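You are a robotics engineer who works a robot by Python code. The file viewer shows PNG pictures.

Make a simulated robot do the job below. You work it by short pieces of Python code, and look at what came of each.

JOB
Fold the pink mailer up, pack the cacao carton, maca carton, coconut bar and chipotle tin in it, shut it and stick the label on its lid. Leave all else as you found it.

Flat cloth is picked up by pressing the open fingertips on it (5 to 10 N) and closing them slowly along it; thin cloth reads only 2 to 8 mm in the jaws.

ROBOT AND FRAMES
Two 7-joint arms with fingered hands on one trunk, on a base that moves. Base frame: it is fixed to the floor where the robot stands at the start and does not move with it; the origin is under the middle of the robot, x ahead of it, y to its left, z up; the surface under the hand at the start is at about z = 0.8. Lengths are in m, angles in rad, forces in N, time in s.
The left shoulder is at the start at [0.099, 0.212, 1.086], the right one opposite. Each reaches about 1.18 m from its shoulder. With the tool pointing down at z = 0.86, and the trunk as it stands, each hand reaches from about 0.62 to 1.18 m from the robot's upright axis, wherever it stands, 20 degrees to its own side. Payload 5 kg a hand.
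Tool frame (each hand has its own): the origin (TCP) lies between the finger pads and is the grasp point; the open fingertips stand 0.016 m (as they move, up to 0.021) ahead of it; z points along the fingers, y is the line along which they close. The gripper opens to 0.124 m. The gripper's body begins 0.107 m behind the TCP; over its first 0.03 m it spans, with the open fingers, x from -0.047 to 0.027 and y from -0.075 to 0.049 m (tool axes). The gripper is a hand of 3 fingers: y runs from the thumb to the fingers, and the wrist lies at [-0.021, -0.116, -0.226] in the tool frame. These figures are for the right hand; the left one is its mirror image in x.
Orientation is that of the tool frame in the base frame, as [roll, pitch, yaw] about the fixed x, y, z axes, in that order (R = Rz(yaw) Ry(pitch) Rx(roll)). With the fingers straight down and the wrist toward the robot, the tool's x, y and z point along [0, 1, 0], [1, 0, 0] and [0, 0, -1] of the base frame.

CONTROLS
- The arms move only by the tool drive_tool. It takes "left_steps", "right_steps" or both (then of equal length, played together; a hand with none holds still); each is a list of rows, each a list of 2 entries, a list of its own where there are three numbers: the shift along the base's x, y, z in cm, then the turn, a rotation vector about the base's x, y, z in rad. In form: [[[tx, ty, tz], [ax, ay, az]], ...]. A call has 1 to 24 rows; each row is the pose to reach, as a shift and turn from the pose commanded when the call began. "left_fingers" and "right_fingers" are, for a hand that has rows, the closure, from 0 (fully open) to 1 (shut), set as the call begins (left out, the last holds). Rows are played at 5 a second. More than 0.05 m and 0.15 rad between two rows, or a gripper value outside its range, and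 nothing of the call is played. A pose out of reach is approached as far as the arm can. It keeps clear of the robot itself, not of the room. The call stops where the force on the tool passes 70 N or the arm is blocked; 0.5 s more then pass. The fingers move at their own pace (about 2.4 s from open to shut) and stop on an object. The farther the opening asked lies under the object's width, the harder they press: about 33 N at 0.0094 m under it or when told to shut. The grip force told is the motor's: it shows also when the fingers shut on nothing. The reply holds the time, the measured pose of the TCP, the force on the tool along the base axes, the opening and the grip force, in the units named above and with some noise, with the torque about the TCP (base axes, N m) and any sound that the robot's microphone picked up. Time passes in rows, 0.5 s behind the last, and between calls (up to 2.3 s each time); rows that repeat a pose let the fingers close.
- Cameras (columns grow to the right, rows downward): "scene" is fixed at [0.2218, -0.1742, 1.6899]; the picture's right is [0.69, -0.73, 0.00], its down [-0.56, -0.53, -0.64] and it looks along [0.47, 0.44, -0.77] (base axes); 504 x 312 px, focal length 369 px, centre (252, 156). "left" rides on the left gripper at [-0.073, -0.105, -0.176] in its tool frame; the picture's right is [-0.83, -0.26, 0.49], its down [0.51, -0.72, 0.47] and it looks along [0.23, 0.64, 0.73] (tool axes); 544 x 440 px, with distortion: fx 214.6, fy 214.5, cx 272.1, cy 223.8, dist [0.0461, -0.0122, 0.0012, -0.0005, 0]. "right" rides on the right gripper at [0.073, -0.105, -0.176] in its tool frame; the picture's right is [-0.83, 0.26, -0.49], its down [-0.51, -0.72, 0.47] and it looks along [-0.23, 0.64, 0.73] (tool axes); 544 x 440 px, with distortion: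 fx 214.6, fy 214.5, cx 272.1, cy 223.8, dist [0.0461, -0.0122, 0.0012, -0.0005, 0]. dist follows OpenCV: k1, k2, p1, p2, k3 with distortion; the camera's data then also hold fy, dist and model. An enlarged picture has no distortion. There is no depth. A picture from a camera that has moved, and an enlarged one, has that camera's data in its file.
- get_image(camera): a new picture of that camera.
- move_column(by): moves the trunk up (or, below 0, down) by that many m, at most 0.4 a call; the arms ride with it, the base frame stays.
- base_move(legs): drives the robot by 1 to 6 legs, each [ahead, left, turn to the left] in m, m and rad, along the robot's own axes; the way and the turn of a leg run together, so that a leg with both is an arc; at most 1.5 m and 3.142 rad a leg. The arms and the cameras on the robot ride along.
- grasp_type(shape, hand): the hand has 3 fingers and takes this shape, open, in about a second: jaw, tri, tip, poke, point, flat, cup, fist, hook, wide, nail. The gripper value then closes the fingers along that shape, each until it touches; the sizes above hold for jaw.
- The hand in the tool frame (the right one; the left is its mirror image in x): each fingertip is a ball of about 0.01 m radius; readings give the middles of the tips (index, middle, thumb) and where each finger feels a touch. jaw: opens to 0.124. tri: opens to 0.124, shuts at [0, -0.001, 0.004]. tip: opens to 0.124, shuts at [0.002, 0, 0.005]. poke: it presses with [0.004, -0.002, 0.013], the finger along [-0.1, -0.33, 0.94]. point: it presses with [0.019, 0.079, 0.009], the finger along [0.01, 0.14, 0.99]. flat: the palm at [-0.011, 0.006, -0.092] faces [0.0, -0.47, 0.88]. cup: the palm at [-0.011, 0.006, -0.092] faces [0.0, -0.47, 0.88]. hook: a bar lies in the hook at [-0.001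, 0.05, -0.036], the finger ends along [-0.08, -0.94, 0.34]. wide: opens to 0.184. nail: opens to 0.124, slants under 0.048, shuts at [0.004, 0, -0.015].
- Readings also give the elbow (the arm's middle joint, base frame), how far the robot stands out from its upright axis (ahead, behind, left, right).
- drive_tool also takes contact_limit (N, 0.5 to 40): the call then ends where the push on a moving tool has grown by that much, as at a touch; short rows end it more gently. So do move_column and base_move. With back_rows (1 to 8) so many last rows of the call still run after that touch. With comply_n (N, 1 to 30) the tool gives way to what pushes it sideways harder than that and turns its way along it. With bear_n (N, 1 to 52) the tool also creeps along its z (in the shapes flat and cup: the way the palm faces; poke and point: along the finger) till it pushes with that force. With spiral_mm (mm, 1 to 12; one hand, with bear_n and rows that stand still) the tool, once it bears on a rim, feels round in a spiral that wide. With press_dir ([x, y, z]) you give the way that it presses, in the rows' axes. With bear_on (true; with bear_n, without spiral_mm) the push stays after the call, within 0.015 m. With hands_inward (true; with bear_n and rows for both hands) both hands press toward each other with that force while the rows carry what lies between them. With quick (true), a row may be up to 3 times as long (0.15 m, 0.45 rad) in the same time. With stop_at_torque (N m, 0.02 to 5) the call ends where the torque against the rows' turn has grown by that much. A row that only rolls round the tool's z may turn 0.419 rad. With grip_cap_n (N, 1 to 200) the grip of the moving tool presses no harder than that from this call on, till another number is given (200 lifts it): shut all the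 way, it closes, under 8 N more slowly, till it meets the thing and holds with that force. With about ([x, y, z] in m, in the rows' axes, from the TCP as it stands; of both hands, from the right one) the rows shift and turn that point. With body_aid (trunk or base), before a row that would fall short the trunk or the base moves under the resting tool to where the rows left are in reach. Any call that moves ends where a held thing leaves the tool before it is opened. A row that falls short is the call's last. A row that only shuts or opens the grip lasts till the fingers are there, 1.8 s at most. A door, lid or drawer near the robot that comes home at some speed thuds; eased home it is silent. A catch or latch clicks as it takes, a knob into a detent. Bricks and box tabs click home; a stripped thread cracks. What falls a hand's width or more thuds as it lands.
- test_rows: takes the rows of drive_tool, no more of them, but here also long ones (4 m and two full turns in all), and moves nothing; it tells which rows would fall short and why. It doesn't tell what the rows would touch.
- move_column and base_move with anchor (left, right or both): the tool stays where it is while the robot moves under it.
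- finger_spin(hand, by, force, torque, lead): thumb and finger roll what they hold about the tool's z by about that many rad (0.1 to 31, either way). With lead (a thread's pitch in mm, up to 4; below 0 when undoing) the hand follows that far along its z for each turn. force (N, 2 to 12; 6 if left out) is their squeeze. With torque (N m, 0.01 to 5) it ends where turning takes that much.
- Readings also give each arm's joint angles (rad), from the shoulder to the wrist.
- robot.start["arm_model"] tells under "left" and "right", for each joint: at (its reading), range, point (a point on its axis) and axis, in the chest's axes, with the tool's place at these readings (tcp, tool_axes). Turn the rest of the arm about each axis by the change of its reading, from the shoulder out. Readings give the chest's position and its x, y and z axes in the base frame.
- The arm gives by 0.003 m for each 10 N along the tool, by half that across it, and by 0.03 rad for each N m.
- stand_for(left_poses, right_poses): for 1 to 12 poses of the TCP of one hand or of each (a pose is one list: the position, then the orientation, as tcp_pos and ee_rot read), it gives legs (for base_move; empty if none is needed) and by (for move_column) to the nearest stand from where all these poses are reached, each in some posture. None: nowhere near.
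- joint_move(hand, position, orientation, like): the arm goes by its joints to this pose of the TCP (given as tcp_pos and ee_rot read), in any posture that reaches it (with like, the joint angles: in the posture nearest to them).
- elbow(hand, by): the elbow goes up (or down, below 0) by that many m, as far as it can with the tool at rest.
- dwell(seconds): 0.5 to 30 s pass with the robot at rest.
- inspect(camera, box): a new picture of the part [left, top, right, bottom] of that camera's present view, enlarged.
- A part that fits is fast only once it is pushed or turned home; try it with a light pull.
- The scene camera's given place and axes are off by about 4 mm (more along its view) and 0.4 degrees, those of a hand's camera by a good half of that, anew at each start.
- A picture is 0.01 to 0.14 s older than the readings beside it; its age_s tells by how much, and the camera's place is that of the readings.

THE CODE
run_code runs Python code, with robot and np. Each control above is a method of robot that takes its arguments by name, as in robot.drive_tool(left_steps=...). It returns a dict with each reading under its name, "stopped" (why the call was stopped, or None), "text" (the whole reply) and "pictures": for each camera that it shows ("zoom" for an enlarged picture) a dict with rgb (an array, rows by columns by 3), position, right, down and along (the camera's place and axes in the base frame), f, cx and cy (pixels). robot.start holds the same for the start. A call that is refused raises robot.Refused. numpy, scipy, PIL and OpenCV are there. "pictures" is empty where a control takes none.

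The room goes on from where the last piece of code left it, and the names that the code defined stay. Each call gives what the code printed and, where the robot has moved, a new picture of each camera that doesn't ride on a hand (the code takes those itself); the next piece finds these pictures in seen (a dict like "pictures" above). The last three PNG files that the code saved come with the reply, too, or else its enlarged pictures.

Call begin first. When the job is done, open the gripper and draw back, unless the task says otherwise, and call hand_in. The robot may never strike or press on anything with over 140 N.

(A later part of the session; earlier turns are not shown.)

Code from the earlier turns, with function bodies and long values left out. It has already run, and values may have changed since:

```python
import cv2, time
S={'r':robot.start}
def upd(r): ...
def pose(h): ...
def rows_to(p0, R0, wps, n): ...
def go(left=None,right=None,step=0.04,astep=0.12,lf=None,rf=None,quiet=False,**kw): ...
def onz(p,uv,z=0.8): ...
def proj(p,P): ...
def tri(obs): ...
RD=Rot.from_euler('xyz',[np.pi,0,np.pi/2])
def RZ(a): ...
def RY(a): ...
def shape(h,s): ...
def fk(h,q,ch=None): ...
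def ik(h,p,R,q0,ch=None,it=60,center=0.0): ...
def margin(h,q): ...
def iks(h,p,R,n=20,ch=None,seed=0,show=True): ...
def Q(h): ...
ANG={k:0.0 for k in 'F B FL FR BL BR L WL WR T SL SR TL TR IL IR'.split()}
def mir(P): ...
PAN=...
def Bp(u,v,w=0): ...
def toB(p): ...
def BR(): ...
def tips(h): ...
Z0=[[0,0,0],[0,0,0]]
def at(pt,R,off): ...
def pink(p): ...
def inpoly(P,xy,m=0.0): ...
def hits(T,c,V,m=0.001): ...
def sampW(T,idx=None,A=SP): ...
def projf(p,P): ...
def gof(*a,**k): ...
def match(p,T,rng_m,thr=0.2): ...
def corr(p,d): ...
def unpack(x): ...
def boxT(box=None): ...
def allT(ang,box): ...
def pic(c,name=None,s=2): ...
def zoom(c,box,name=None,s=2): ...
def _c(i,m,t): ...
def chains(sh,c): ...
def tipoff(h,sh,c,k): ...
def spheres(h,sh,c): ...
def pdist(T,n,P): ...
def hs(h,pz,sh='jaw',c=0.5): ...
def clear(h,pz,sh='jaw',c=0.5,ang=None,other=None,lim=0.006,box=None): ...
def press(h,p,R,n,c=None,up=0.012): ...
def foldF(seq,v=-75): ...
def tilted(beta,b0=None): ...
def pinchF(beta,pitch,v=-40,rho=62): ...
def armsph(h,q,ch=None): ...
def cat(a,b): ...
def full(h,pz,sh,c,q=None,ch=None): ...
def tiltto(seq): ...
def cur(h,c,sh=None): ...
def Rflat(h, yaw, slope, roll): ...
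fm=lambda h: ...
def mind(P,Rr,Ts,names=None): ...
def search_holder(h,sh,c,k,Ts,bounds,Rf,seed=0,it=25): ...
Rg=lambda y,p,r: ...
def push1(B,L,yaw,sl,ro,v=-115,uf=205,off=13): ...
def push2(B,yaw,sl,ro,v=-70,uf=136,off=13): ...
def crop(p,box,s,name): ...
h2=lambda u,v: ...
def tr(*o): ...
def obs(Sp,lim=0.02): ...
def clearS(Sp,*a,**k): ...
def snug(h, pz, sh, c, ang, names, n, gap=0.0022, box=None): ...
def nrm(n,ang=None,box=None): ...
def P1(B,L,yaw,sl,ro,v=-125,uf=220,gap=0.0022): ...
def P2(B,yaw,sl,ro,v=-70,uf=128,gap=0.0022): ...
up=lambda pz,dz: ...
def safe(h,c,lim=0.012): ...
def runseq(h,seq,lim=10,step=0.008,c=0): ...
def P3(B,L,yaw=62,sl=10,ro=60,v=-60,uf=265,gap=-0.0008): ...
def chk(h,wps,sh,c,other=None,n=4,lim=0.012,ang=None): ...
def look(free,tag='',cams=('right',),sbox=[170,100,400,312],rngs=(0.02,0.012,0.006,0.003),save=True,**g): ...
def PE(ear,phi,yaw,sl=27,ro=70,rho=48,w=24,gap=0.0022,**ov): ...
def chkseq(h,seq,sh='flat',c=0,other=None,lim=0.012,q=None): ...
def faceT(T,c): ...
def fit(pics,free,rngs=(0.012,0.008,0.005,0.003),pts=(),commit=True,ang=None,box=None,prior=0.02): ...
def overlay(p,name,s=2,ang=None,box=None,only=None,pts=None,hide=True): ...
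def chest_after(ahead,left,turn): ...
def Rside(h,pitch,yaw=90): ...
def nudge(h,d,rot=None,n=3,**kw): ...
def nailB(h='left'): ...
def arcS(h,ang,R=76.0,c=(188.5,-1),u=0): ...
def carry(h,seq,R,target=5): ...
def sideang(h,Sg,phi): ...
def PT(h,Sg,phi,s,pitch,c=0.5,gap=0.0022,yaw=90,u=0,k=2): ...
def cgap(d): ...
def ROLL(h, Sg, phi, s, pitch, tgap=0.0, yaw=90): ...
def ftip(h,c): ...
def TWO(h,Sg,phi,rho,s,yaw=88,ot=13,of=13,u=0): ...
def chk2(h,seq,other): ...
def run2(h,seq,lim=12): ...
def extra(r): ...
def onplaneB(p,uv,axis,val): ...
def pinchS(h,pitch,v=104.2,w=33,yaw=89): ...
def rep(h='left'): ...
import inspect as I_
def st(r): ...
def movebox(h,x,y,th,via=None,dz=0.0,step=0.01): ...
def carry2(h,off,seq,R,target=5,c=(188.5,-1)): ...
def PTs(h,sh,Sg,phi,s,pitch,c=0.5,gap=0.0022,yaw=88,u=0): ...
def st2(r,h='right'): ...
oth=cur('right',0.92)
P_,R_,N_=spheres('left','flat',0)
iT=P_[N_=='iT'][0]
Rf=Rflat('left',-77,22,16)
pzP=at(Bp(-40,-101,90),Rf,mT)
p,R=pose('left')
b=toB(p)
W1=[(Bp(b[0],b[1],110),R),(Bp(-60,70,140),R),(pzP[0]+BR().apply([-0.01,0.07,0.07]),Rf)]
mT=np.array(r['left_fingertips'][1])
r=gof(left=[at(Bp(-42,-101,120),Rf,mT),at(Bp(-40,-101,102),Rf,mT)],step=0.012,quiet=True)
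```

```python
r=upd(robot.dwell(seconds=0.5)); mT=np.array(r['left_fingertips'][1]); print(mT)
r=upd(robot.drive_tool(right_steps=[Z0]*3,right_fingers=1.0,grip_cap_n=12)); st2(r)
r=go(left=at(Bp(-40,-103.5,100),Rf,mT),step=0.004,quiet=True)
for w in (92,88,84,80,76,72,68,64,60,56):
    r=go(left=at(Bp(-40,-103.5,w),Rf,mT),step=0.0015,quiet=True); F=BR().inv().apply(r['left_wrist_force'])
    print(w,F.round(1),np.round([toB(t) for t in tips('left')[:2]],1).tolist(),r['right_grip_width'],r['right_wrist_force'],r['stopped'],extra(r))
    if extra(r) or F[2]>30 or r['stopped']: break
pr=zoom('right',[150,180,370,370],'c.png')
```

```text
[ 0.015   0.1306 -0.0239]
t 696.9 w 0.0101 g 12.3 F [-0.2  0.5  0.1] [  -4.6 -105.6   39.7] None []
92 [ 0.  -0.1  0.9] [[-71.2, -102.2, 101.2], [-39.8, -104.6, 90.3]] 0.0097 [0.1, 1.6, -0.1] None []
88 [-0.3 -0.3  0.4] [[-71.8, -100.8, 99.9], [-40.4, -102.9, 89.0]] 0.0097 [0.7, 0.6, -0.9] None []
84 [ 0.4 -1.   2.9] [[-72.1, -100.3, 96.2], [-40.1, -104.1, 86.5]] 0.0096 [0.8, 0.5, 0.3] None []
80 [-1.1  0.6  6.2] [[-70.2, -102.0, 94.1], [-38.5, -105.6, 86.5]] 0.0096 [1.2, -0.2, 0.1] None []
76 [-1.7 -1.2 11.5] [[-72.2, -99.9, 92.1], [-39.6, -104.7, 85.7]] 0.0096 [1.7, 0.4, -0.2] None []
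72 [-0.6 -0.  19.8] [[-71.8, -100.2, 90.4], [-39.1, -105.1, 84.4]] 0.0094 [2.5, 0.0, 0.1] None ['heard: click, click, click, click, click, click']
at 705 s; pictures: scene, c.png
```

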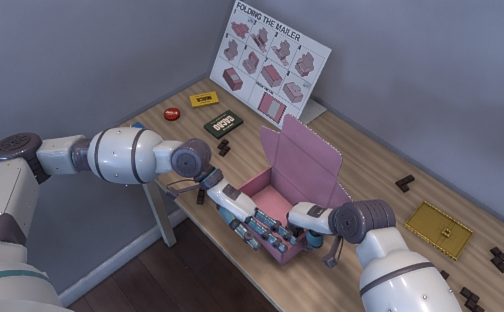

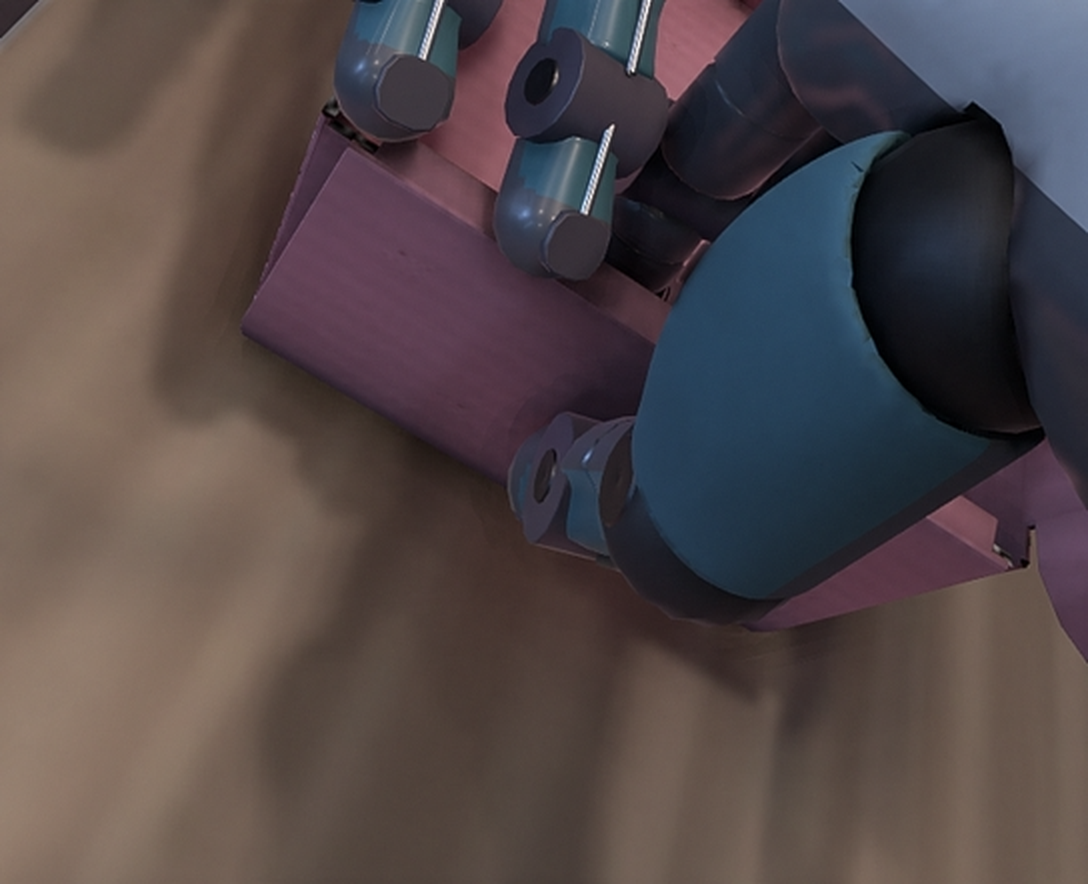

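```python
for w in (69,66):
    r=go(left=at(Bp(-40,-103.5,w),Rf,mT),step=0.0015,quiet=True); F=BR().inv().apply(r['left_wrist_force'])
    print(w,F.round(1),np.round([toB(t) for t in tips('left')[:2]],1).tolist(),r['right_grip_width'],r['right_wrist_force'],r['stopped'],extra(r))
r=gof(left=at(Bp(-40,-103.5,100),Rf,mT),step=0.004,quiet=True); st2(r,'left'); st2(r)
r=gof(left=at(Bp(-50,-60,135),Rf,mT),step=0.012,quiet=True)
r=upd(robot.drive_tool(right_steps=[Z0]*4,right_fingers=0.72,grip_cap_n=200)); st2(r); print(r.get('right_touch'))
pr=zoom('right',[150,180,370,370],'c.png'); pz=zoom('scene',[210,140,370,290],'a.png')
```

```text
69 [-0.9  0.2 30. ] [[-72.2, -99.9, 90.8], [-39.2, -103.9, 85.2]] 0.0094 [3.7, -0.5, -1.3] None []
66 [-5.8  2.  38.4] [[-72.1, -97.2, 87.0], [-39.7, -104.0, 86.4]] 0.0094 [3.8, -2.5, 0.5] None []
t 711.0 w 0.0 g 0.1 F [-1.8 -2.1 28. ] [-106.8   -1.1   42.3] None []
t 711.0 w 0.0093 g 11.7 F [3.1 0.2 0.3] [  -5.7 -105.    39.3] None []
t 714.7 w 0.0365 g 0.1 F [ 0.  -0.3 -0.3] [  -3.6 -105.7   40.7] None []
None
at 715 s; pictures: scene, c.png, a.png
```

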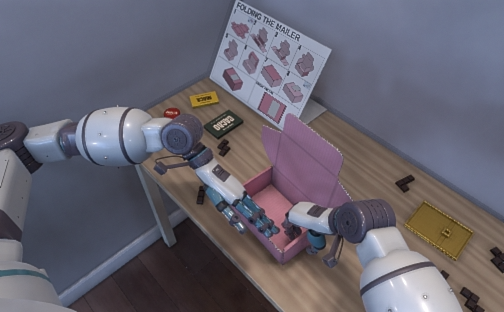

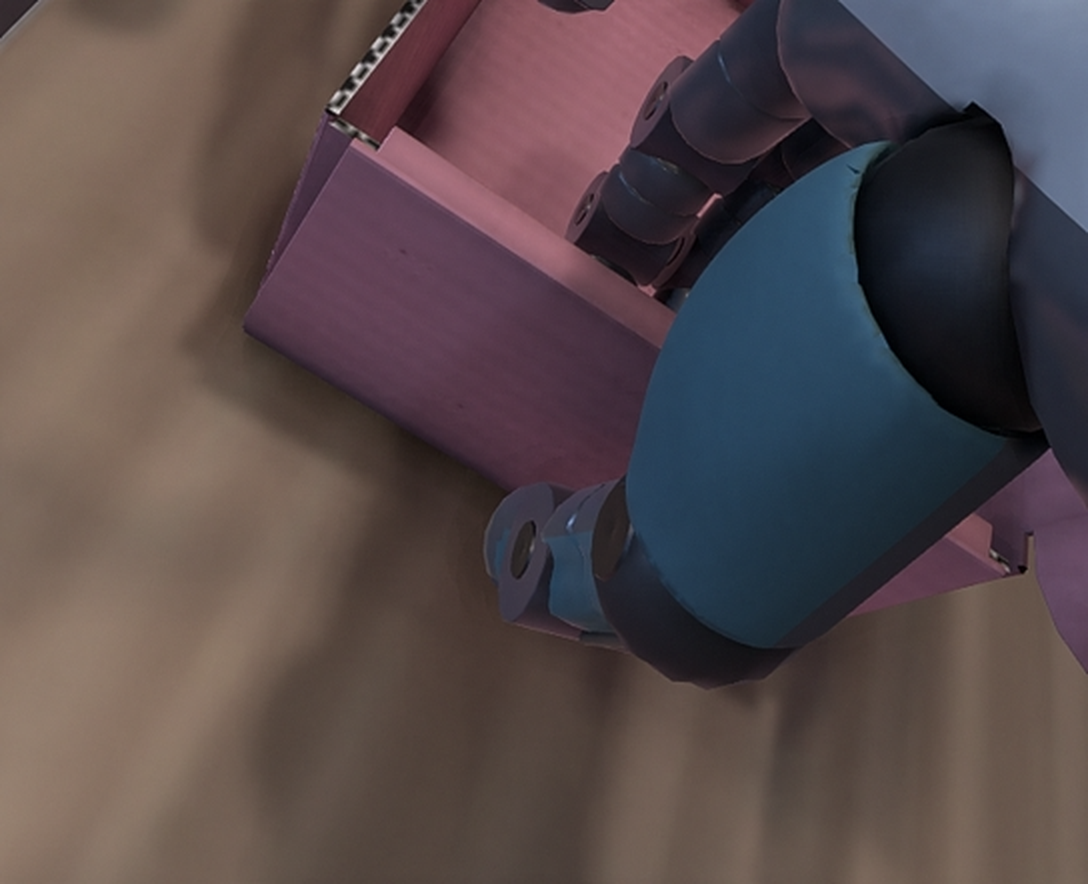

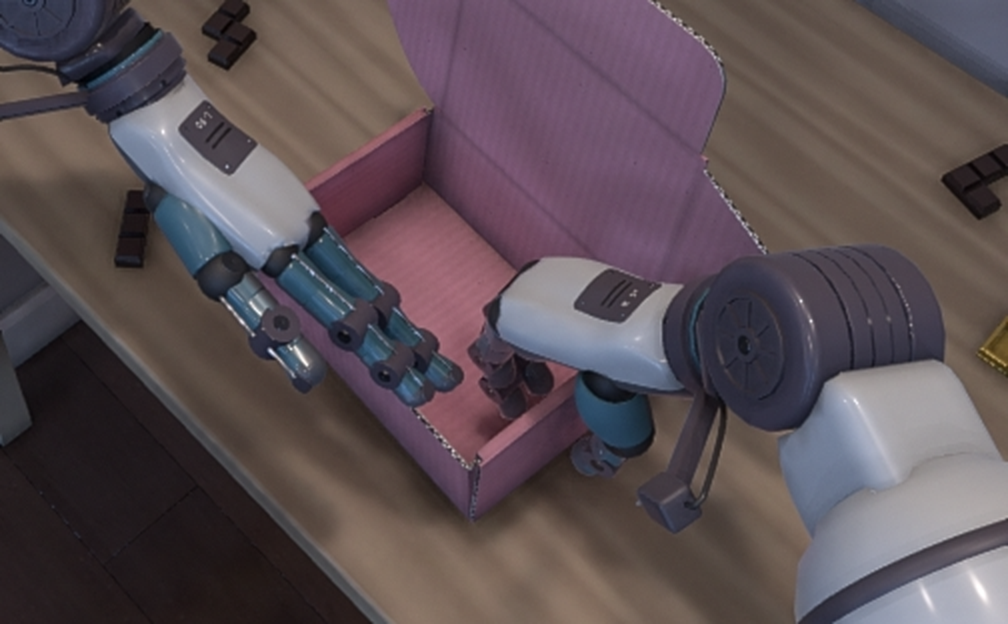

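```python
ANG.update(SR=90,TR=88,IR=92,FR=90,BR=90)
p,R=pose('right'); b=toB(p)
r=gof(right=[(Bp(b[0],b[1],115),R),(Bp(-60,-240,170),Rside('right',15,70))],step=0.02,quiet=True); print(r['right_elbow'],obs(cur('right',0.72)))
p,R=pose('left')
r=gof(left=(p+[-0.02,0.08,0.09],R),step=0.02,quiet=True); print(r['left_elbow'],obs(cur('left',0)))
shape('left','jaw')
ps=look(['x','y','th','F','B','L'],cams=('right',),sbox=[190,90,400,312])
pg=zoom('scene',[150,70,270,160],'g.png')
```

```text
[0.2211, -0.5882, 1.0645] 
[0.1895, 0.7076, 1.055] lwall:elb 16
fit n [233, 258] med 0.35 mm x=0.6392(0.0001) y=0.1350(0.0001) th=-8.3(0.1) F=93.2(0.6) B=87.8(0.3) L=-3.5(0.4)
at 723 s; pictures: scene, r.png, s.png, g.png
```

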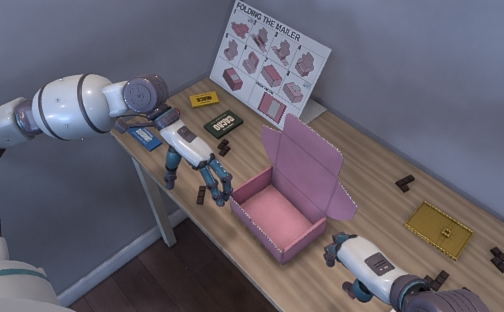

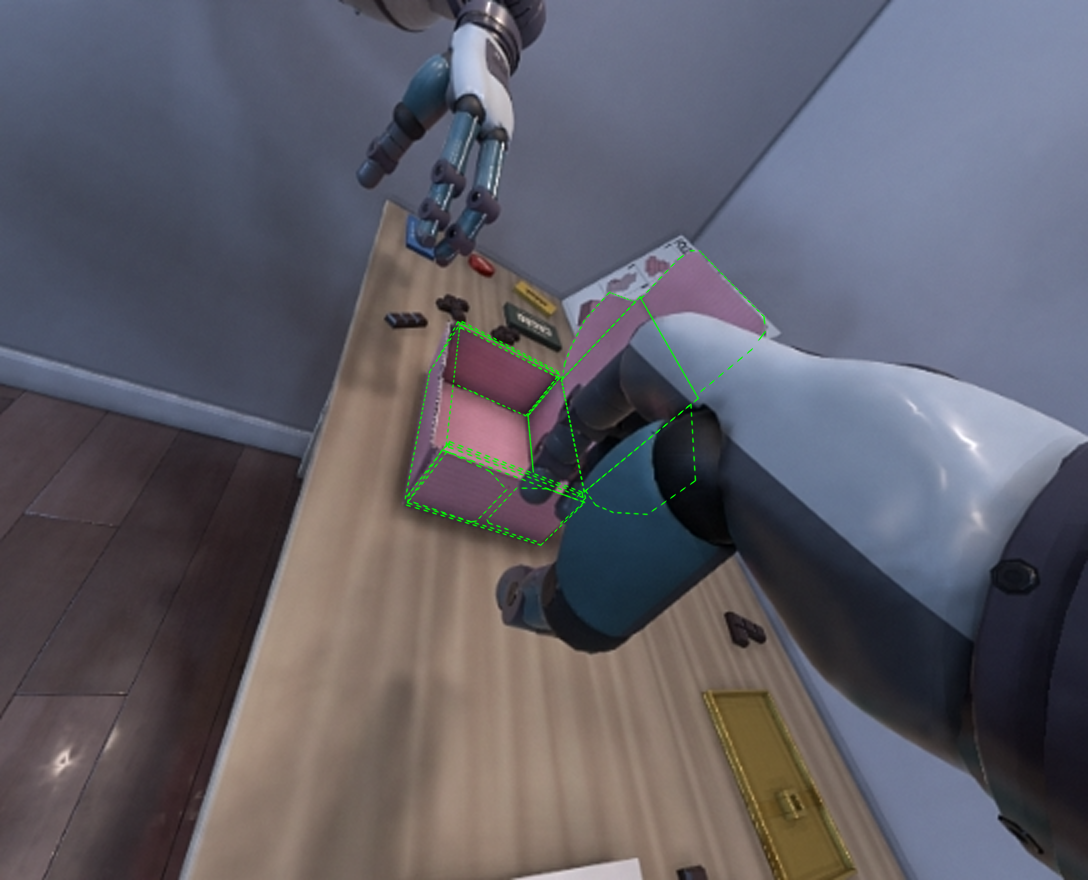

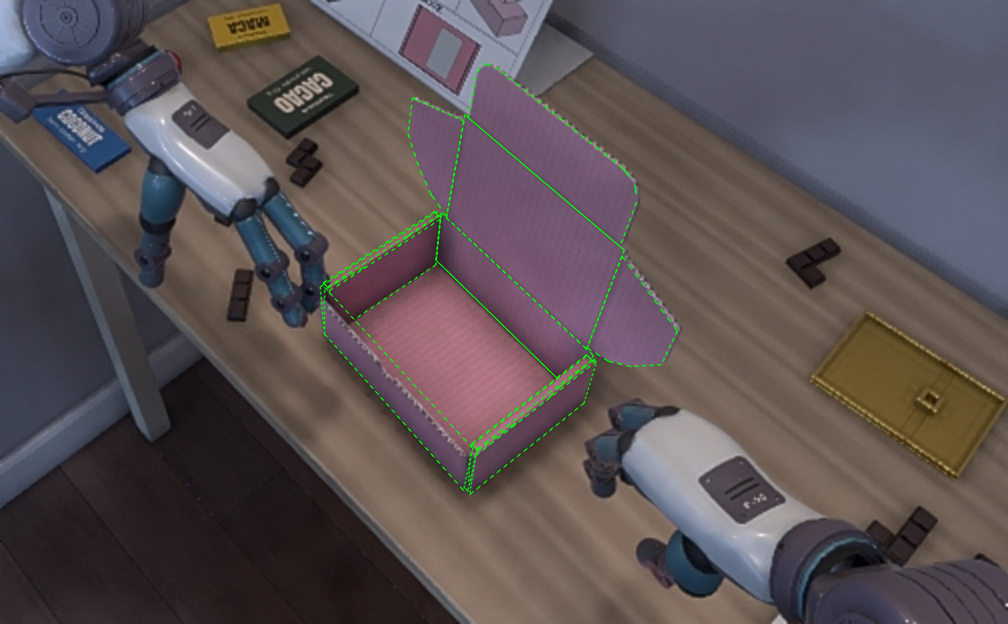

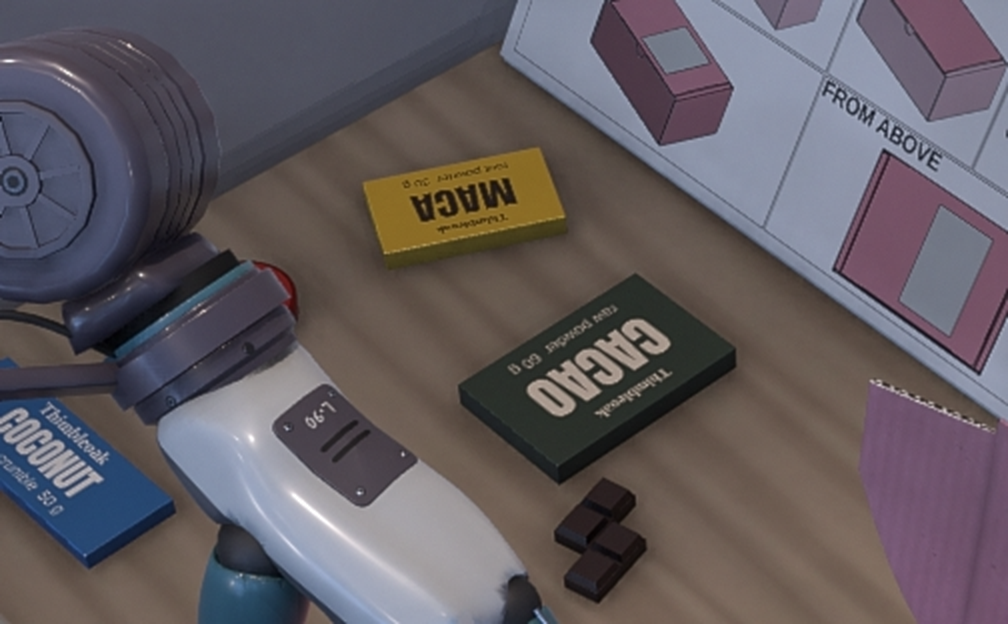

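```python
ANG.update(F=85.5)
print(Q('left'),pose('left')[0])
def RDy(yaw,pitch=0): return RZ(yaw)*RY(-pitch)*RD
for nm,p,yaws in [('cacao',(0.80,0.505,0.812),(-90,90)),('maca',(0.835,0.645,0.812),(-120,60)),('tin',(0.71,0.67,0.812),(0,30,-30)),('bar',(0.578,0.655,0.812),(0,))]:
    for yw in yaws:
        print('--',nm,yw); qs=iks('left',p,RDy(yw),n=12)
```

```text
[ 1.532  1.415 -0.71   2.117  2.173 -1.187 -0.394] [0.491  0.2693 0.9609]
-- cacao -90
[ 2.13  0.98 -1.58  0.88 -0.91  1.49  1.54] m0.51 elbow [0.38 0.59 1.07] wrist [0.82 0.62 1.04]
[ 1.78  0.9  -0.81  0.88 -1.39  1.71  1.64] m0.30 elbow [0.38 0.57 0.99] wrist [0.82 0.62 1.04]
[-0.63  2.28  0.67  0.88 -0.3   1.34  1.31] m0.29 elbow [0.4  0.56 1.17] wrist [0.82 0.62 1.04]
[ 1.77  0.89 -0.79  0.88  1.74 -1.72 -1.5 ] m0.29 elbow [0.38 0.57 0.98] wrist [0.82 0.62 1.04]
[ 2.37  0.2   2.11  0.88 -1.66 -1.75 -2.43] m0.25 elbow [0.51 0.33 1.16] wrist [0.82 0.62 1.04]
[-0.92  2.17  1.36  0.88  2.36 -1.45 -1.64] m0.23 elbow [0.38 0.59 1.09] wrist [0.82 0.62 1.04]
[-0.52  2.54 -0.02  0.88 -2.77 -1.35 -2.13] m0.03 elbow [0.44 0.48 1.22] wrist [0.82 0.62 1.04]
-- cacao 90
[-0.64  2.25  0.96  1.4   1.28 -1.6   2.18] m0.32 elbow [0.4  0.57 1.17] wrist [0.78 0.39 1.04]
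[ 1.53 -0.03  0.54  1.4   2.06  1.76 -2.31] m0.25 elbow [0.44 0.21 0.82] wrist [0.78 0.39 1.04]
[ 1.64 -0.17  0.77  1.4  -1.3  -1.58  0.76] m0.23 elbow [0.45 0.15 0.86] wrist [0.78 0.39 1.04]
[ 2.13  0.97 -1.58  1.4  -2.16  1.83 -1.07] m0.18 elbow [0.38 0.59 1.07] wrist [0.78 0.39 1.04]
[ 2.53 -0.23  2.24  1.4   0.41  0.71 -1.94] m0.17 elbow [0.48 0.12 1.23] wrist [0.78 0.39 1.04]
[ 2.19 -0.37  1.68  1.4  -2.04 -0.98  0.82] m0.03 elbow [0.48 0.06 1.08] wrist [0.78 0.39 1.04]
-- maca -120
-- maca 60
[ 2.28  1.12 -1.82  1.29  1.   -1.3   1.47] m0.69 elbow [0.33 0.64 1.1 ] wrist [0.76 0.56 1.04]
[ 1.61  0.12  0.75  1.29 -0.79 -1.44  0.24] m0.52 elbow [0.46 0.29 0.85] wrist [0.76 0.56 1.04]
[ 1.78  1.09 -1.06  1.29 -2.41  1.48 -1.83] m0.45 elbow [0.32 0.63 1.01] wrist [0.76 0.56 1.04]
[-0.47  2.15  0.66  1.29  1.27 -1.07  1.58] m0.42 elbow [0.35 0.61 1.19] wrist [0.76 0.56 1.04]
[ 2.36 -0.06  1.95  1.29 -1.85 -0.63  0.01] m0.35 elbow [0.51 0.21 1.16] wrist [0.76 0.56 1.04]
[ 2.08 -0.1   1.52  1.29 -1.43 -0.93 -0.02] m0.30 elbow [0.51 0.19 1.04] wrist [0.76 0.56 1.04]
[ 1.5   0.26  0.52  1.29  2.57  1.56 -2.75] m0.25 elbow [0.43 0.35 0.82] wrist [0.76 0.56 1.04]
-- tin 0
[-0.11  1.65  0.55  1.56  1.51 -0.75  0.21] m0.91 elbow [0.16 0.72 1.12] wrist [0.59 0.69 1.04]
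[ 2.15  1.53 -1.64  1.56  1.45 -0.82  0.2 ] m0.81 elbow [0.16 0.72 1.09] wrist [0.59 0.69 1.04]
[ 0.2   1.81  0.07  1.56  1.67 -0.58  0.21] m0.76 elbow [0.18 0.71 1.18] wrist [0.59 0.69 1.04]
[ 2.18  0.05  1.67  1.56 -0.91 -1.44 -1.57] m0.45 elbow [0.52 0.26 1.08] wrist [0.59 0.69 1.04]
[ 0.08  2.26 -0.32  1.56 -0.1   0.19  2.41] m0.31 elbow [0.27 0.61 1.33] wrist [0.59 0.69 1.04]
[ 0.02  2.35 -0.39  1.56  0.53  0.22  1.87] m0.21 elbow [0.3  0.58 1.34] wrist [0.59 0.69 1.04]
[-0.03  2.43 -0.46  1.56 -2.24 -0.28 -1.56] m0.13 elbow [0.32 0.55 1.35] wrist [0.59 0.69 1.04]
[ 1.05  0.71  0.45  1.56 -2.47  1.63  2.88] m0.12 elbow [0.25 0.56 0.79] wrist [0.59 0.69 1.04]
[ 0.05  1.68  0.36  1.56 -1.6   0.72 -2.93] m0.08 elbow [0.16 0.72 1.13] wrist [0.59 0.69 1.04]
[ 1.09  1.48 -0.5   1.56 -1.76  0.9  -2.96] m0.05 elbow [0.15 0.72 1.05] wrist [0.59 0.69 1.04]
-- tin 30
[ 1.61  1.49 -1.06  1.66  1.01 -1.08  0.95] m0.85 elbow [0.17 0.72 1.07] wrist [0.6  0.63 1.04]
[ 0.98  1.38 -0.29  1.66  0.92 -1.2   0.86] m0.80 elbow [0.16 0.71 1.01] wrist [0.6  0.63 1.04]
[ 0.98  1.38 -0.3   1.66 -2.22  1.2  -2.28] m0.64 elbow [0.16 0.71 1.01] wrist [0.6  0.63 1.04]
[ 1.04  0.68  0.38  1.66  0.34 -1.66  0.25] m0.35 elbow [0.25 0.54 0.77] wrist [0.6  0.63 1.04]
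[ 2.21 -0.07  1.7   1.66 -0.99 -1.1  -1.12] m0.33 elbow [0.52 0.2  1.1 ] wrist [0.6  0.63 1.04]
[ 0.06  2.33 -0.29  1.66 -1.79  0.29 -1.71] m0.23 elbow [0.28 0.58 1.35] wrist [0.6  0.63 1.04]
[-0.04  2.52 -0.43  1.66  1.2  -0.08  1.78] m0.04 elbow [0.33 0.51 1.37] wrist [0.6  0.63 1.04]
-- tin -30
[ 1.07  1.32 -0.27  1.36  1.66 -1.15 -0.6 ] m0.86 elbow [0.18 0.7  0.99] wrist [0.62 0.75 1.04]
[-0.53  1.69  0.97  1.36  2.06 -0.86 -0.7 ] m0.62 elbow [0.18 0.71 1.11] wrist [0.62 0.75 1.04]
[-0.31  1.72  0.7   1.36 -1.01  0.83  2.41] m0.59 elbow [0.19 0.71 1.13] wrist [0.62 0.75 1.04]
[ 1.04  0.98  0.21  1.36 -1.91  1.51  2.49] m0.49 elbow [0.23 0.64 0.87] wrist [0.62 0.75 1.04]
[ 1.2   1.39 -0.51  1.36 -1.38  1.07  2.53] m0.47 elbow [0.18 0.71 1.02] wrist [0.62 0.75 1.04]
[ 2.21  0.18  1.71  1.36 -1.01 -1.68 -1.95] m0.33 elbow [0.52 0.32 1.09] wrist [0.62 0.75 1.04]
[-0.06  2.28 -0.33  1.36  0.45  0.64  1.51] m0.28 elbow [0.3  0.6  1.31] wrist [0.62 0.75 1.04]
[-0.14  2.42 -0.46  1.36 -2.36 -0.73 -1.83] m0.15 elbow [0.34 0.55 1.32] wrist [0.62 0.75 1.04]
-- bar 0
[-0.03  1.21  0.8   1.89  1.22 -1.12  0.19] m0.62 elbow [0.03 0.72 0.96] wrist [0.46 0.68 1.04]
[ 0.78  2.02 -0.71  1.89  1.64 -0.33  0.35] m0.55 elbow [0.09 0.69 1.28] wrist [0.46 0.68 1.04]
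[ 2.23  0.02  1.72  1.89 -0.93 -1.58 -1.83] m0.42 elbow [0.52 0.24 1.1 ] wrist [0.46 0.68 1.04]
[ 0.51  2.19 -0.65  1.89  2.13 -0.1   0.01] m0.37 elbow [0.15 0.65 1.35] wrist [0.46 0.68 1.04]
[ 0.42  2.26 -0.65  1.89  0.18  0.06  2.02] m0.31 elbow [0.17 0.62 1.37] wrist [0.46 0.68 1.04]
[ 0.37  2.31 -0.66  1.89 -2.17 -0.1  -1.87] m0.26 elbow [0.19 0.61 1.38] wrist [0.46 0.68 1.04]
[ 0.92  1.95 -0.77  1.89 -1.57  0.42 -2.78] m0.22 elbow [0.07 0.71 1.25] wrist [0.46 0.68 1.04]
[ 0.81  0.63  0.72  1.89 -2.42  1.79  2.88] m0.12 elbow [0.17 0.54 0.73] wrist [0.46 0.68 1.04]
[-0.25  1.27  0.93  1.89 -1.88  1.03 -2.92] m0.08 elbow [0.02 0.73 1.  ] wrist [0.46 0.68 1.04]
at 723 s; pictures: none, as the robot has not moved
```

```python
ch=chest_after(0.046,-0.136,0)
for nm,p,yw,q0 in [('cacao',(0.80,0.505,0.812),-85,[2.1,1,-1.5,0.9,2.2,-1.5,-1.6]),('maca',(0.835,0.645,0.812),55,[2.2,1.1,-1.7,1.3,1,-1.3,1.5]),('tin',(0.71,0.67,0.812),30,[1.6,1.5,-1.06,1.66,1,-1.1,0.95]),('bar',(0.578,0.655,0.812),-5,[1.6,1.5,-1.06,1.66,1.5,-1.1,0.2]),('box',(0.64,0.135,0.82),-98,[1.7,0.85,-0.9,1.67,1.8,-1.5,-0.96]),('box',(0.64,0.135,0.82),-8,[1.7,0.85,-0.9,2,0.8,-1.5,1])]:
    q,e=ik('left',np.array(p),RDy(yw),q0,ch,center=0.1); print(nm,yw,'e%.3f'%e,np.round(q,2),'m%.2f'%margin('left',q),np.round(fk('left',q,ch)[2][3],2))
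r=upd(robot.base_move(legs=[[0.046,-0.136,0]])); print(r['robot x, y, heading'],r['stopped'],r['left_elbow'],r['left_tcp_pos'],r['right_tcp_pos'],obs(cur('right',0.72)),r['stands out'])
```

```text
cacao -85 e0.000 [ 2.    1.01 -1.27  0.62  2.04 -1.68 -1.74] m0.33 [0.4  0.46 1.05]
maca 55 e0.000 [ 2.05  1.24 -1.48  1.13  0.98 -1.17  1.11] m0.84 [0.31 0.53 1.07]
tin 30 e0.000 [ 1.55  1.58 -1.05  1.44  1.21 -0.9   0.66] m0.99 [0.16 0.59 1.09]
bar -5 e0.000 [ 1.61  1.85 -1.29  1.59  1.95 -0.67 -0.37] m0.71 [0.05 0.59 1.16]
box -98 e0.000 [ 1.57  1.11 -0.87  1.82  1.88 -1.39 -1.  ] m0.61 [0.32 0.5  0.97]
box -8 e0.000 [ 1.5   1.23 -0.91  2.25  0.89 -1.31  0.94] m0.26 [0.28 0.53 0.99]
[-0.0468, -0.0822, -0.117] None [0.2224, 0.5711, 1.0522] [0.5214, 0.1291, 0.9618] [0.5869, -0.2424, 0.9722]  [0.694, 0.297, 0.768, 0.69]
at 727 s; pictures: scene
```

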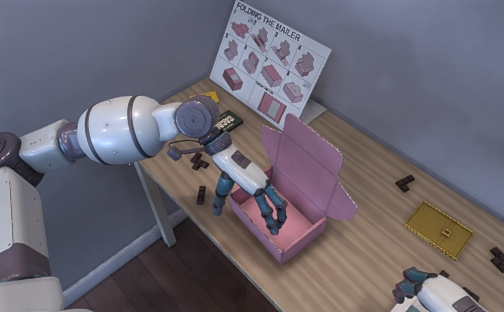

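```python
r=gof(left=[(np.array([0.53,0.25,1.0]),RDy(-20,-5)),(np.array([0.60,0.60,0.96]),RDy(10,0))],step=0.04,astep=0.1,quiet=True); print(r['left_elbow'],obs(cur('left',0)),Q('left'),r['stopped'])
pA=pic('left','b.png')
r=gof(left=(np.array([0.74,0.56,0.95]),RDy(35,-12)),step=0.04,astep=0.1,quiet=True); print(r['left_elbow'],obs(cur('left',0)),Q('left'),r['stopped'])
pB=pic('left','c.png')
```

```text
[0.042, 0.5846, 1.1844]  [ 1.546  1.894 -0.932  1.754  1.611 -0.923  0.265] None
[0.2569, 0.5583, 1.0481]  [ 1.628  1.33  -0.634  1.435  1.082 -1.597  0.677] None
at 736 s; pictures: scene, b.png, c.png
```

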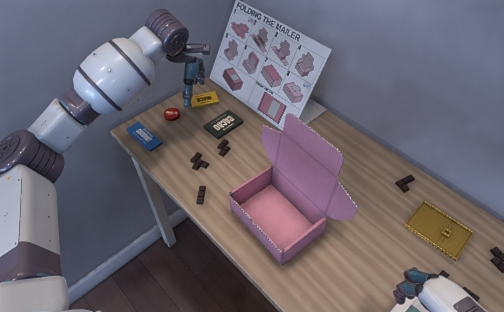

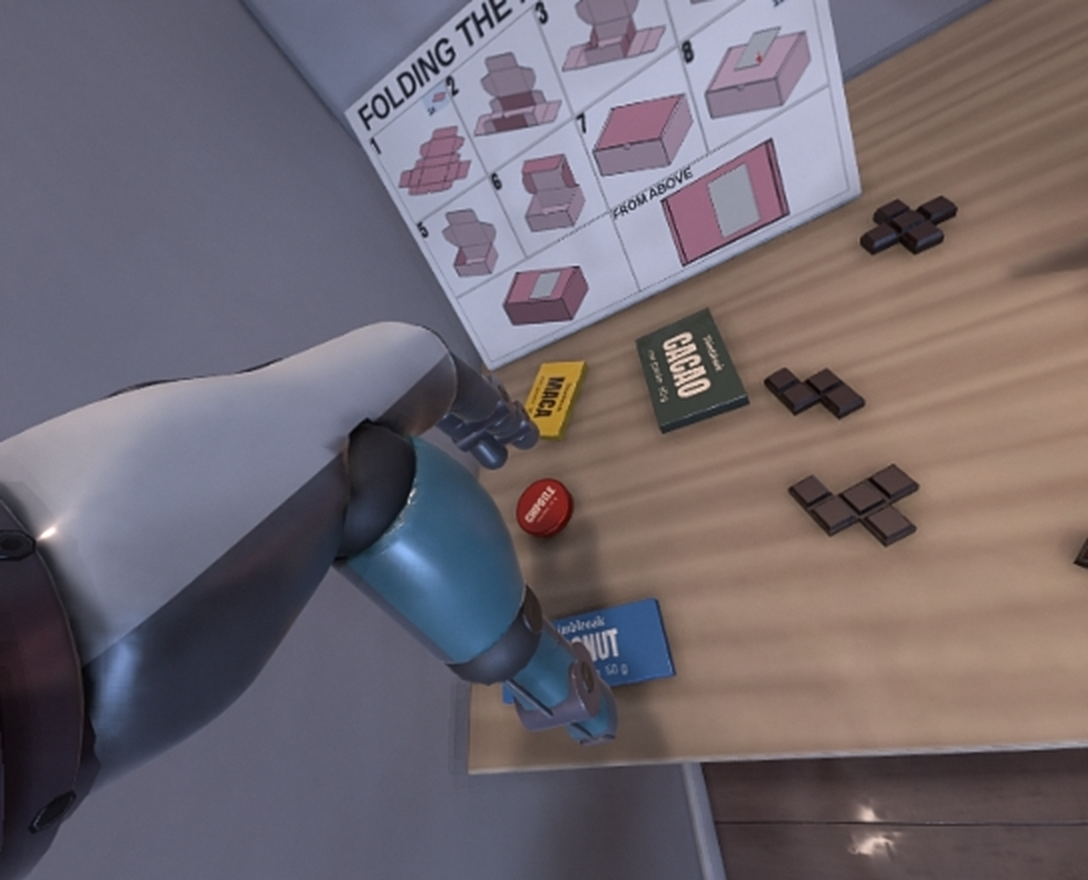

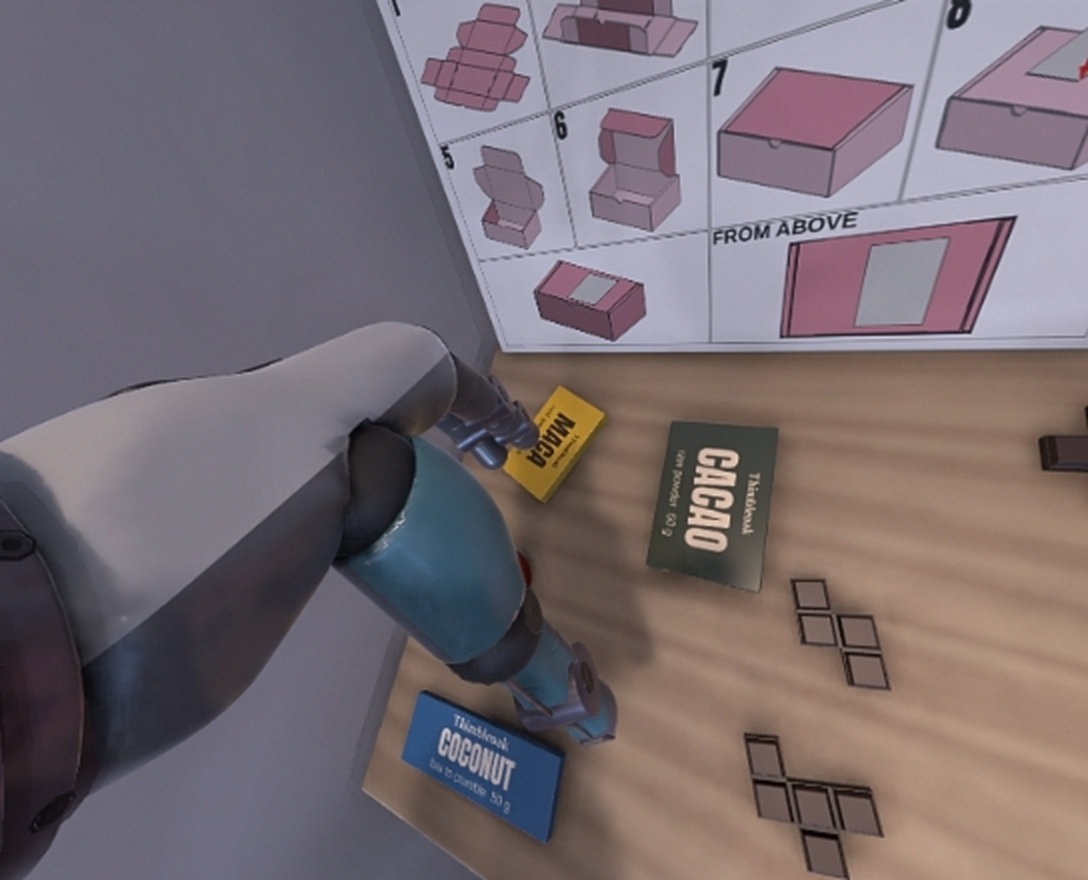

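```python
pBoard=zoom('left',[340,80,540,190],'b.png')
pG1=zoom('scene',[120,95,200,160],'g1.png')
pG2=zoom('scene',[175,82,255,147],'g2.png')
print(pG1['rgb'].shape)
```

```text
(312, 504, 3)
at 738 s; pictures: b.png, g1.png, g2.png
```

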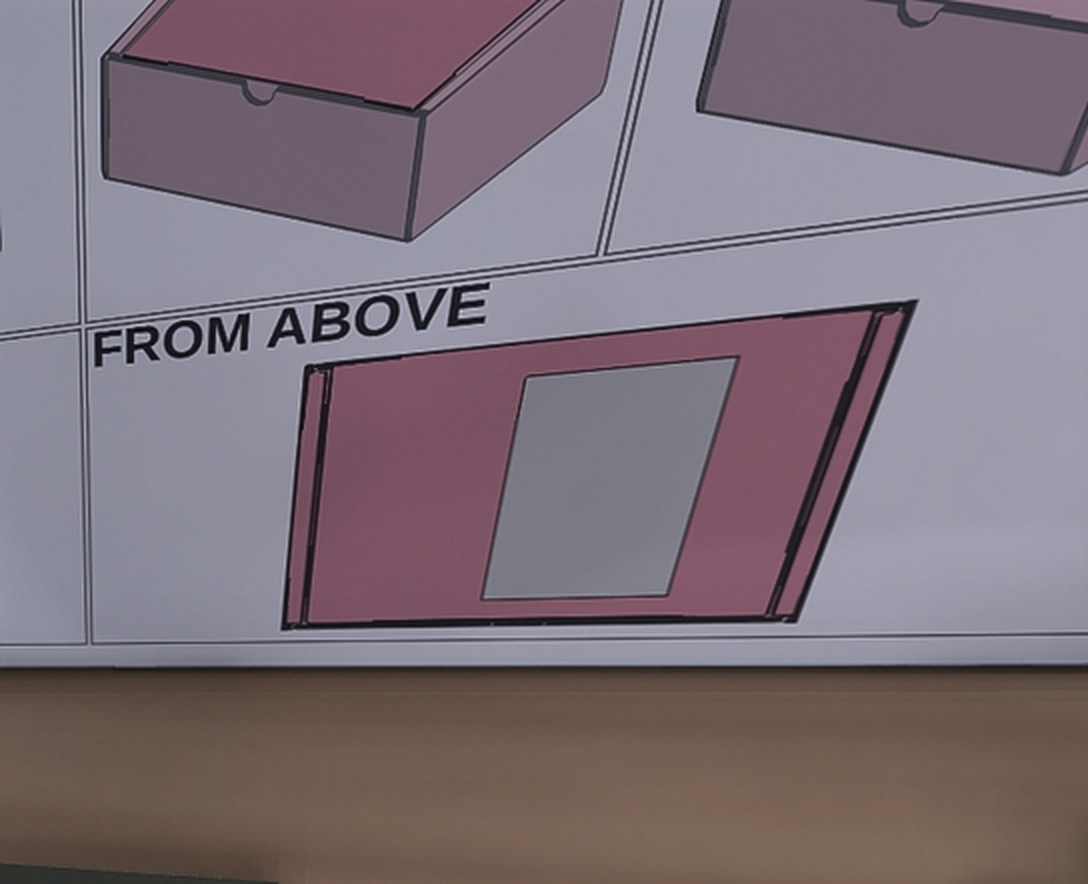

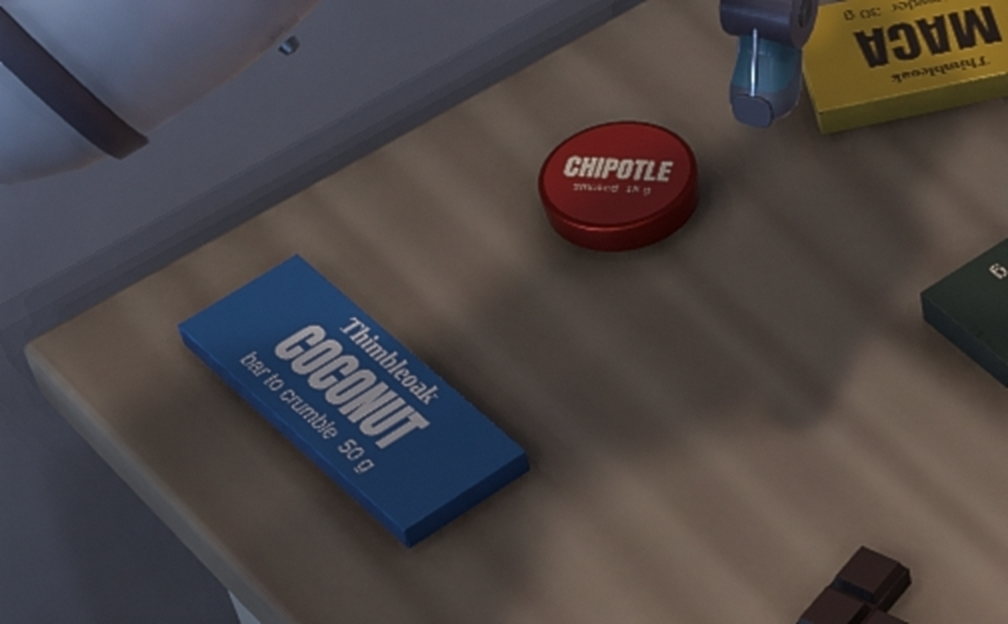

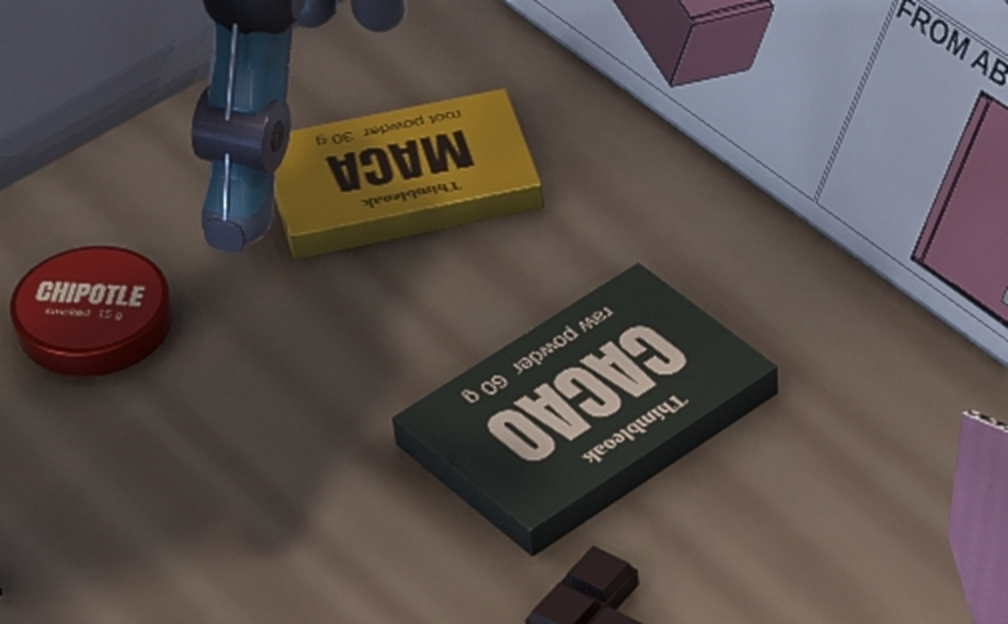

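```python
from scipy.optimize import least_squares
def cub(x,sx,sy,top):
    cx,cy,th,L,Wd,H=x; return np.array([cx,cy,0.799+(H if top else 0)])+RZ(th).apply([sx*L/2,sy*Wd/2,0])
def fitcub(x0,obs_):
    def res(x): return np.concatenate([(proj(p,cub(x,sx,sy,t))[0]-np.array(h2(*uv)))*np.linalg.norm(cub(x,sx,sy,t)-p['position'])/p['f']*1000 for p,sx,sy,t,uv in obs_])
    s=least_squares(res,x0,x_scale=[.001,.001,1,.001,.001,.001]); print(np.round(s.x,4),'res',np.round(np.abs(s.fun).max(),1),np.round(s.fun.reshape(-1,2),1).tolist()); return s.x
G={}
G['cacao']=fitcub([0.80,0.505,0,0.12,0.08,0.015],[(pG2,1,1,1,(638,263)),(pG2,1,-1,1,(778,367)),(pG2,-1,-1,1,(530,529)),(pG2,-1,1,1,(393,418)),(pG2,1,-1,0,(777,393)),(pG2,-1,-1,0,(532,555)),(pG2,-1,1,0,(396,444)),
   (pB,1,1,1,(674,421)),(pB,1,-1,1,(778,428)),(pB,-1,-1,1,(760,592)),(pB,-1,1,1,(646,565)),(pA,1,1,1,(636,339)),(pA,1,-1,1,(707,308)),(pA,-1,-1,1,(748,397)),(pA,-1,1,1,(660,426))])
G['maca']=fitcub([0.835,0.645,-35,0.095,0.06,0.015],[(pG2,1,1,1,(504,89)),(pG2,1,-1,1,(543,184)),(pG2,-1,-1,1,(291,236)),(pG2,1,-1,0,(543,208)),(pG2,-1,-1,0,(295,259)),(pB,1,1,1,(560,386)),(pB,1,-1,1,(603,411)),(pB,-1,-1,1,(540,500)),(pA,1,1,1,(541,363)),(pA,1,-1,1,(583,361))])
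G['bar']=fitcub([0.578,0.655,85,0.135,0.05,0.012],[(pG1,1,1,1,(178,325)),(pG1,1,-1,1,(297,254)),(pG1,-1,-1,1,(527,452)),(pG1,-1,1,1,(407,530)),(pG1,-1,1,0,(410,548)),(pG1,-1,-1,0,(529,470)),(pG1,1,1,0,(182,343)),(pB,1,1,1,(401,757)),(pB,1,-1,1,(420,692)),(pB,-1,1,1,(546,841)),(pA,-1,-1,1,(657,598)),(pA,-1,1,1,(673,676))])
X,e=tri([(pG1,np.array(h2(618,174))),(pA,np.array(h2(543,505)))]); print(X,e)
for z in (0.812,0.816,0.82): 
    a=onz(pG1,[h2(538,178),h2(698,170),h2(618,121),h2(618,227)],z); print(z,a.mean(0),np.linalg.norm(a[0]-a[1]),np.linalg.norm(a[2]-a[3]), onz(pG1,[h2(620,251)],0.799),a[3])
H=cv2.getPerspectiveTransform(np.float32([[283,629],[798,622],[918,300],[305,365]]),np.float32([[-73,109.5],[-73,-109.5],[73,-109.5],[73,109.5]]))
lab=cv2.perspectiveTransform(np.float32([[[481,599],[668,596],[740,356],[526,377]]]),H)[0]; print(lab,lab.mean(0))
```

```text
[ 0.7955  0.5009 -3.338   0.1145  0.0735  0.0138] res 2.1 [[0.8, 1.3], [-0.2, 0.9], [-0.3, 1.6], [-0.0, 1.3], [0.4, 1.6], [-0.0, 2.1], [0.4, 1.9], [-1.9, -0.3], [-1.0, -0.3], [-1.8, -0.5], [0.1, -0.5], [-0.5, -0.2], [0.7, -1.4], [-1.4, -2.0], [-0.7, -0.3]]
[  0.8351   0.6421 -28.9319   0.095    0.0559   0.0116] res 1.6 [[0.4, 0.5], [-0.4, -0.1], [-0.0, 0.5], [0.5, -0.3], [-0.0, 0.7], [-1.6, -0.7], [-0.2, 0.8], [-0.5, -0.8], [1.2, 0.2], [-0.0, -0.6]]
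[ 0.5791  0.6546 88.1429  0.1355  0.049   0.0099] res 3.0 [[-0.6, 0.2], [-0.5, 0.4], [-1.1, 1.2], [-1.6, 1.2], [-0.4, 1.7], [0.1, 1.8], [0.7, 0.9], [0.7, -0.0], [-0.7, -1.4], [0.1, 0.5], [-2.0, -0.8], [-0.4, -3.0]]
[0.7059 0.6646 0.8149] [0.8824178473449699, 0.393975605140266]
0.812 [0.7085 0.6679 0.812 ] 0.05724109338834414 0.05584866099054398 [[0.6907 0.6483 0.799 ]] [0.691  0.6464 0.812 ]
0.816 [0.7062 0.6641 0.816 ] 0.05698103250980308 0.05559492628732957 [[0.6907 0.6483 0.799 ]] [0.6889 0.6426 0.816 ]
0.82 [0.704  0.6603 0.82  ] 0.056720971631261954 0.05534119158411564 [[0.6907 0.6483 0.799 ]] [0.6867 0.6389 0.82  ]
[[-56.9813  18.7996]
 [-57.6509 -57.6235]
 [ 57.1195 -58.0141]
 [ 56.7827  17.8706]] [ -0.1825 -19.7418]
at 738 s; pictures: none, as the robot has not moved
```

```python
LABUV=(0.0,-19.7)
G['tin']=np.array([0.7065,0.665,120,0.056,0.056,0.015])
print({k:np.round(PAN[k][-1] if isinstance(PAN[k],(list,tuple)) else 0,1).tolist() if False else PAN[k] for k in ('WL','T','L','F')})
pzs=zoom('scene',[190,90,400,312]); fit([pzs,pB],['x','y','th','B','L'],rngs=(0.008,0.004,0.003))
PL={'cacao':(3,0,-90,0),'maca':(3,0,-90,14),'bar':(3,0,0,26),'tin':(3,0,-30,36)}
YW={'cacao':G['cacao'][2]-90,'maca':G['maca'][2]+90,'bar':G['bar'][2]-90,'tin':25}
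for k in G:
    g=G[k]; c=1-(g[4]+0.016)/0.124
    pz=(np.array([g[0],g[1],0.799+0.017]),RDy(YW[k])); q=Q('left')
    for w in rows_to(*pose('left'),[pz],[8]): q,e=ik('left',*w,q,center=0.03)
    Sp,q=full('left',pz,'jaw',c,q); print(k,'c%.2f'%c,np.round(q,2),'m%.2f'%margin('left',q),np.round(fk('left',q)[2][3],2),obs(Sp,0.03))
    u,v,yw,w0=PL[k]; pz2=(Bp(u,v,w0+17),BR()*RDy(yw))
    for w in rows_to(*pz,[pz2],[10]): q,e=ik('left',*w,q,center=0.03)
    Sp,q=full('left',pz2,'jaw',c,q); print('    place',np.round(q,2),'m%.2f'%margin('left',q),clearS(Sp,lim=0.02))
```

```text
{'WL': ('L', (0, 96.5), (0, 1), [(151, 96.5), (280, 96.5), (257, 165.5), (210, 165.5), (178, 142), (160, 121)]), 'T': ('L', (287.5, 0), (1, 0), [(287.5, -92), (287.5, 92), (340, 92), (354, 86), (360, 72), (360, -72), (354, -86), (340, -92)]), 'L': ('B', (149, 0), (1, 0), [(149, -96.5), (149, 96.5), (287.5, 96.5), (287.5, -96.5)]), 'F': ('floor', (-71.5, 0), (-1, 0), [(-71.5, -104.5), (-71.5, 104.5), (-149.5, 104.5), (-149.5, -104.5)])}
fit n [263, 0] med 0.33 mm x=0.6400(0.0002) y=0.1348(0.0001) th=-8.3(0.1) B=87.8(0.3) L=-3.3(0.4)
cacao c0.28 [ 1.89  0.93 -0.87  0.57  1.71 -1.86 -1.84] m0.14 [0.42 0.44 1.02] chocL:i2 -10
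    place [ 1.63  1.13 -0.96  1.82  1.91 -1.36 -1.02] m0.65 floor:iT 1 | L:wr 13 | WL:wr 15 | T:wr 11 | table:iT 4  # 
maca c0.42 [ 1.68  1.17 -0.88  1.13  0.74 -1.36  1.1 ] m0.65 [0.32 0.52 1.01] board:i0 26 | chocL:i2 -10
    place [ 1.59  1.11 -0.87  1.82  1.89 -1.41 -0.99] m0.60 floor:iT 15 | L:wr 19 | T:wr 13 | table:iT 18  # 
bar c0.48 [ 1.48  1.88 -1.2   1.61  1.95 -0.61 -0.28] m0.69 [0.05 0.59 1.18] chocL:i2 -10
    place [ 1.51  1.22 -0.85  2.25  0.93 -1.36  0.92] m0.26 F:t1 16 | B:m1 -1 | L:m0 -3  # 
tin c0.42 [ 1.31  1.6  -0.83  1.45  1.29 -0.85  0.55] m0.96 [0.16 0.59 1.1 ] chocL:i2 -10
    place [ 1.46  1.26 -0.76  2.15  1.29 -1.14  0.26] m0.37 B:m1 2 | L:m0 -2  #
at 740 s; pictures: 849_zoom.png
```

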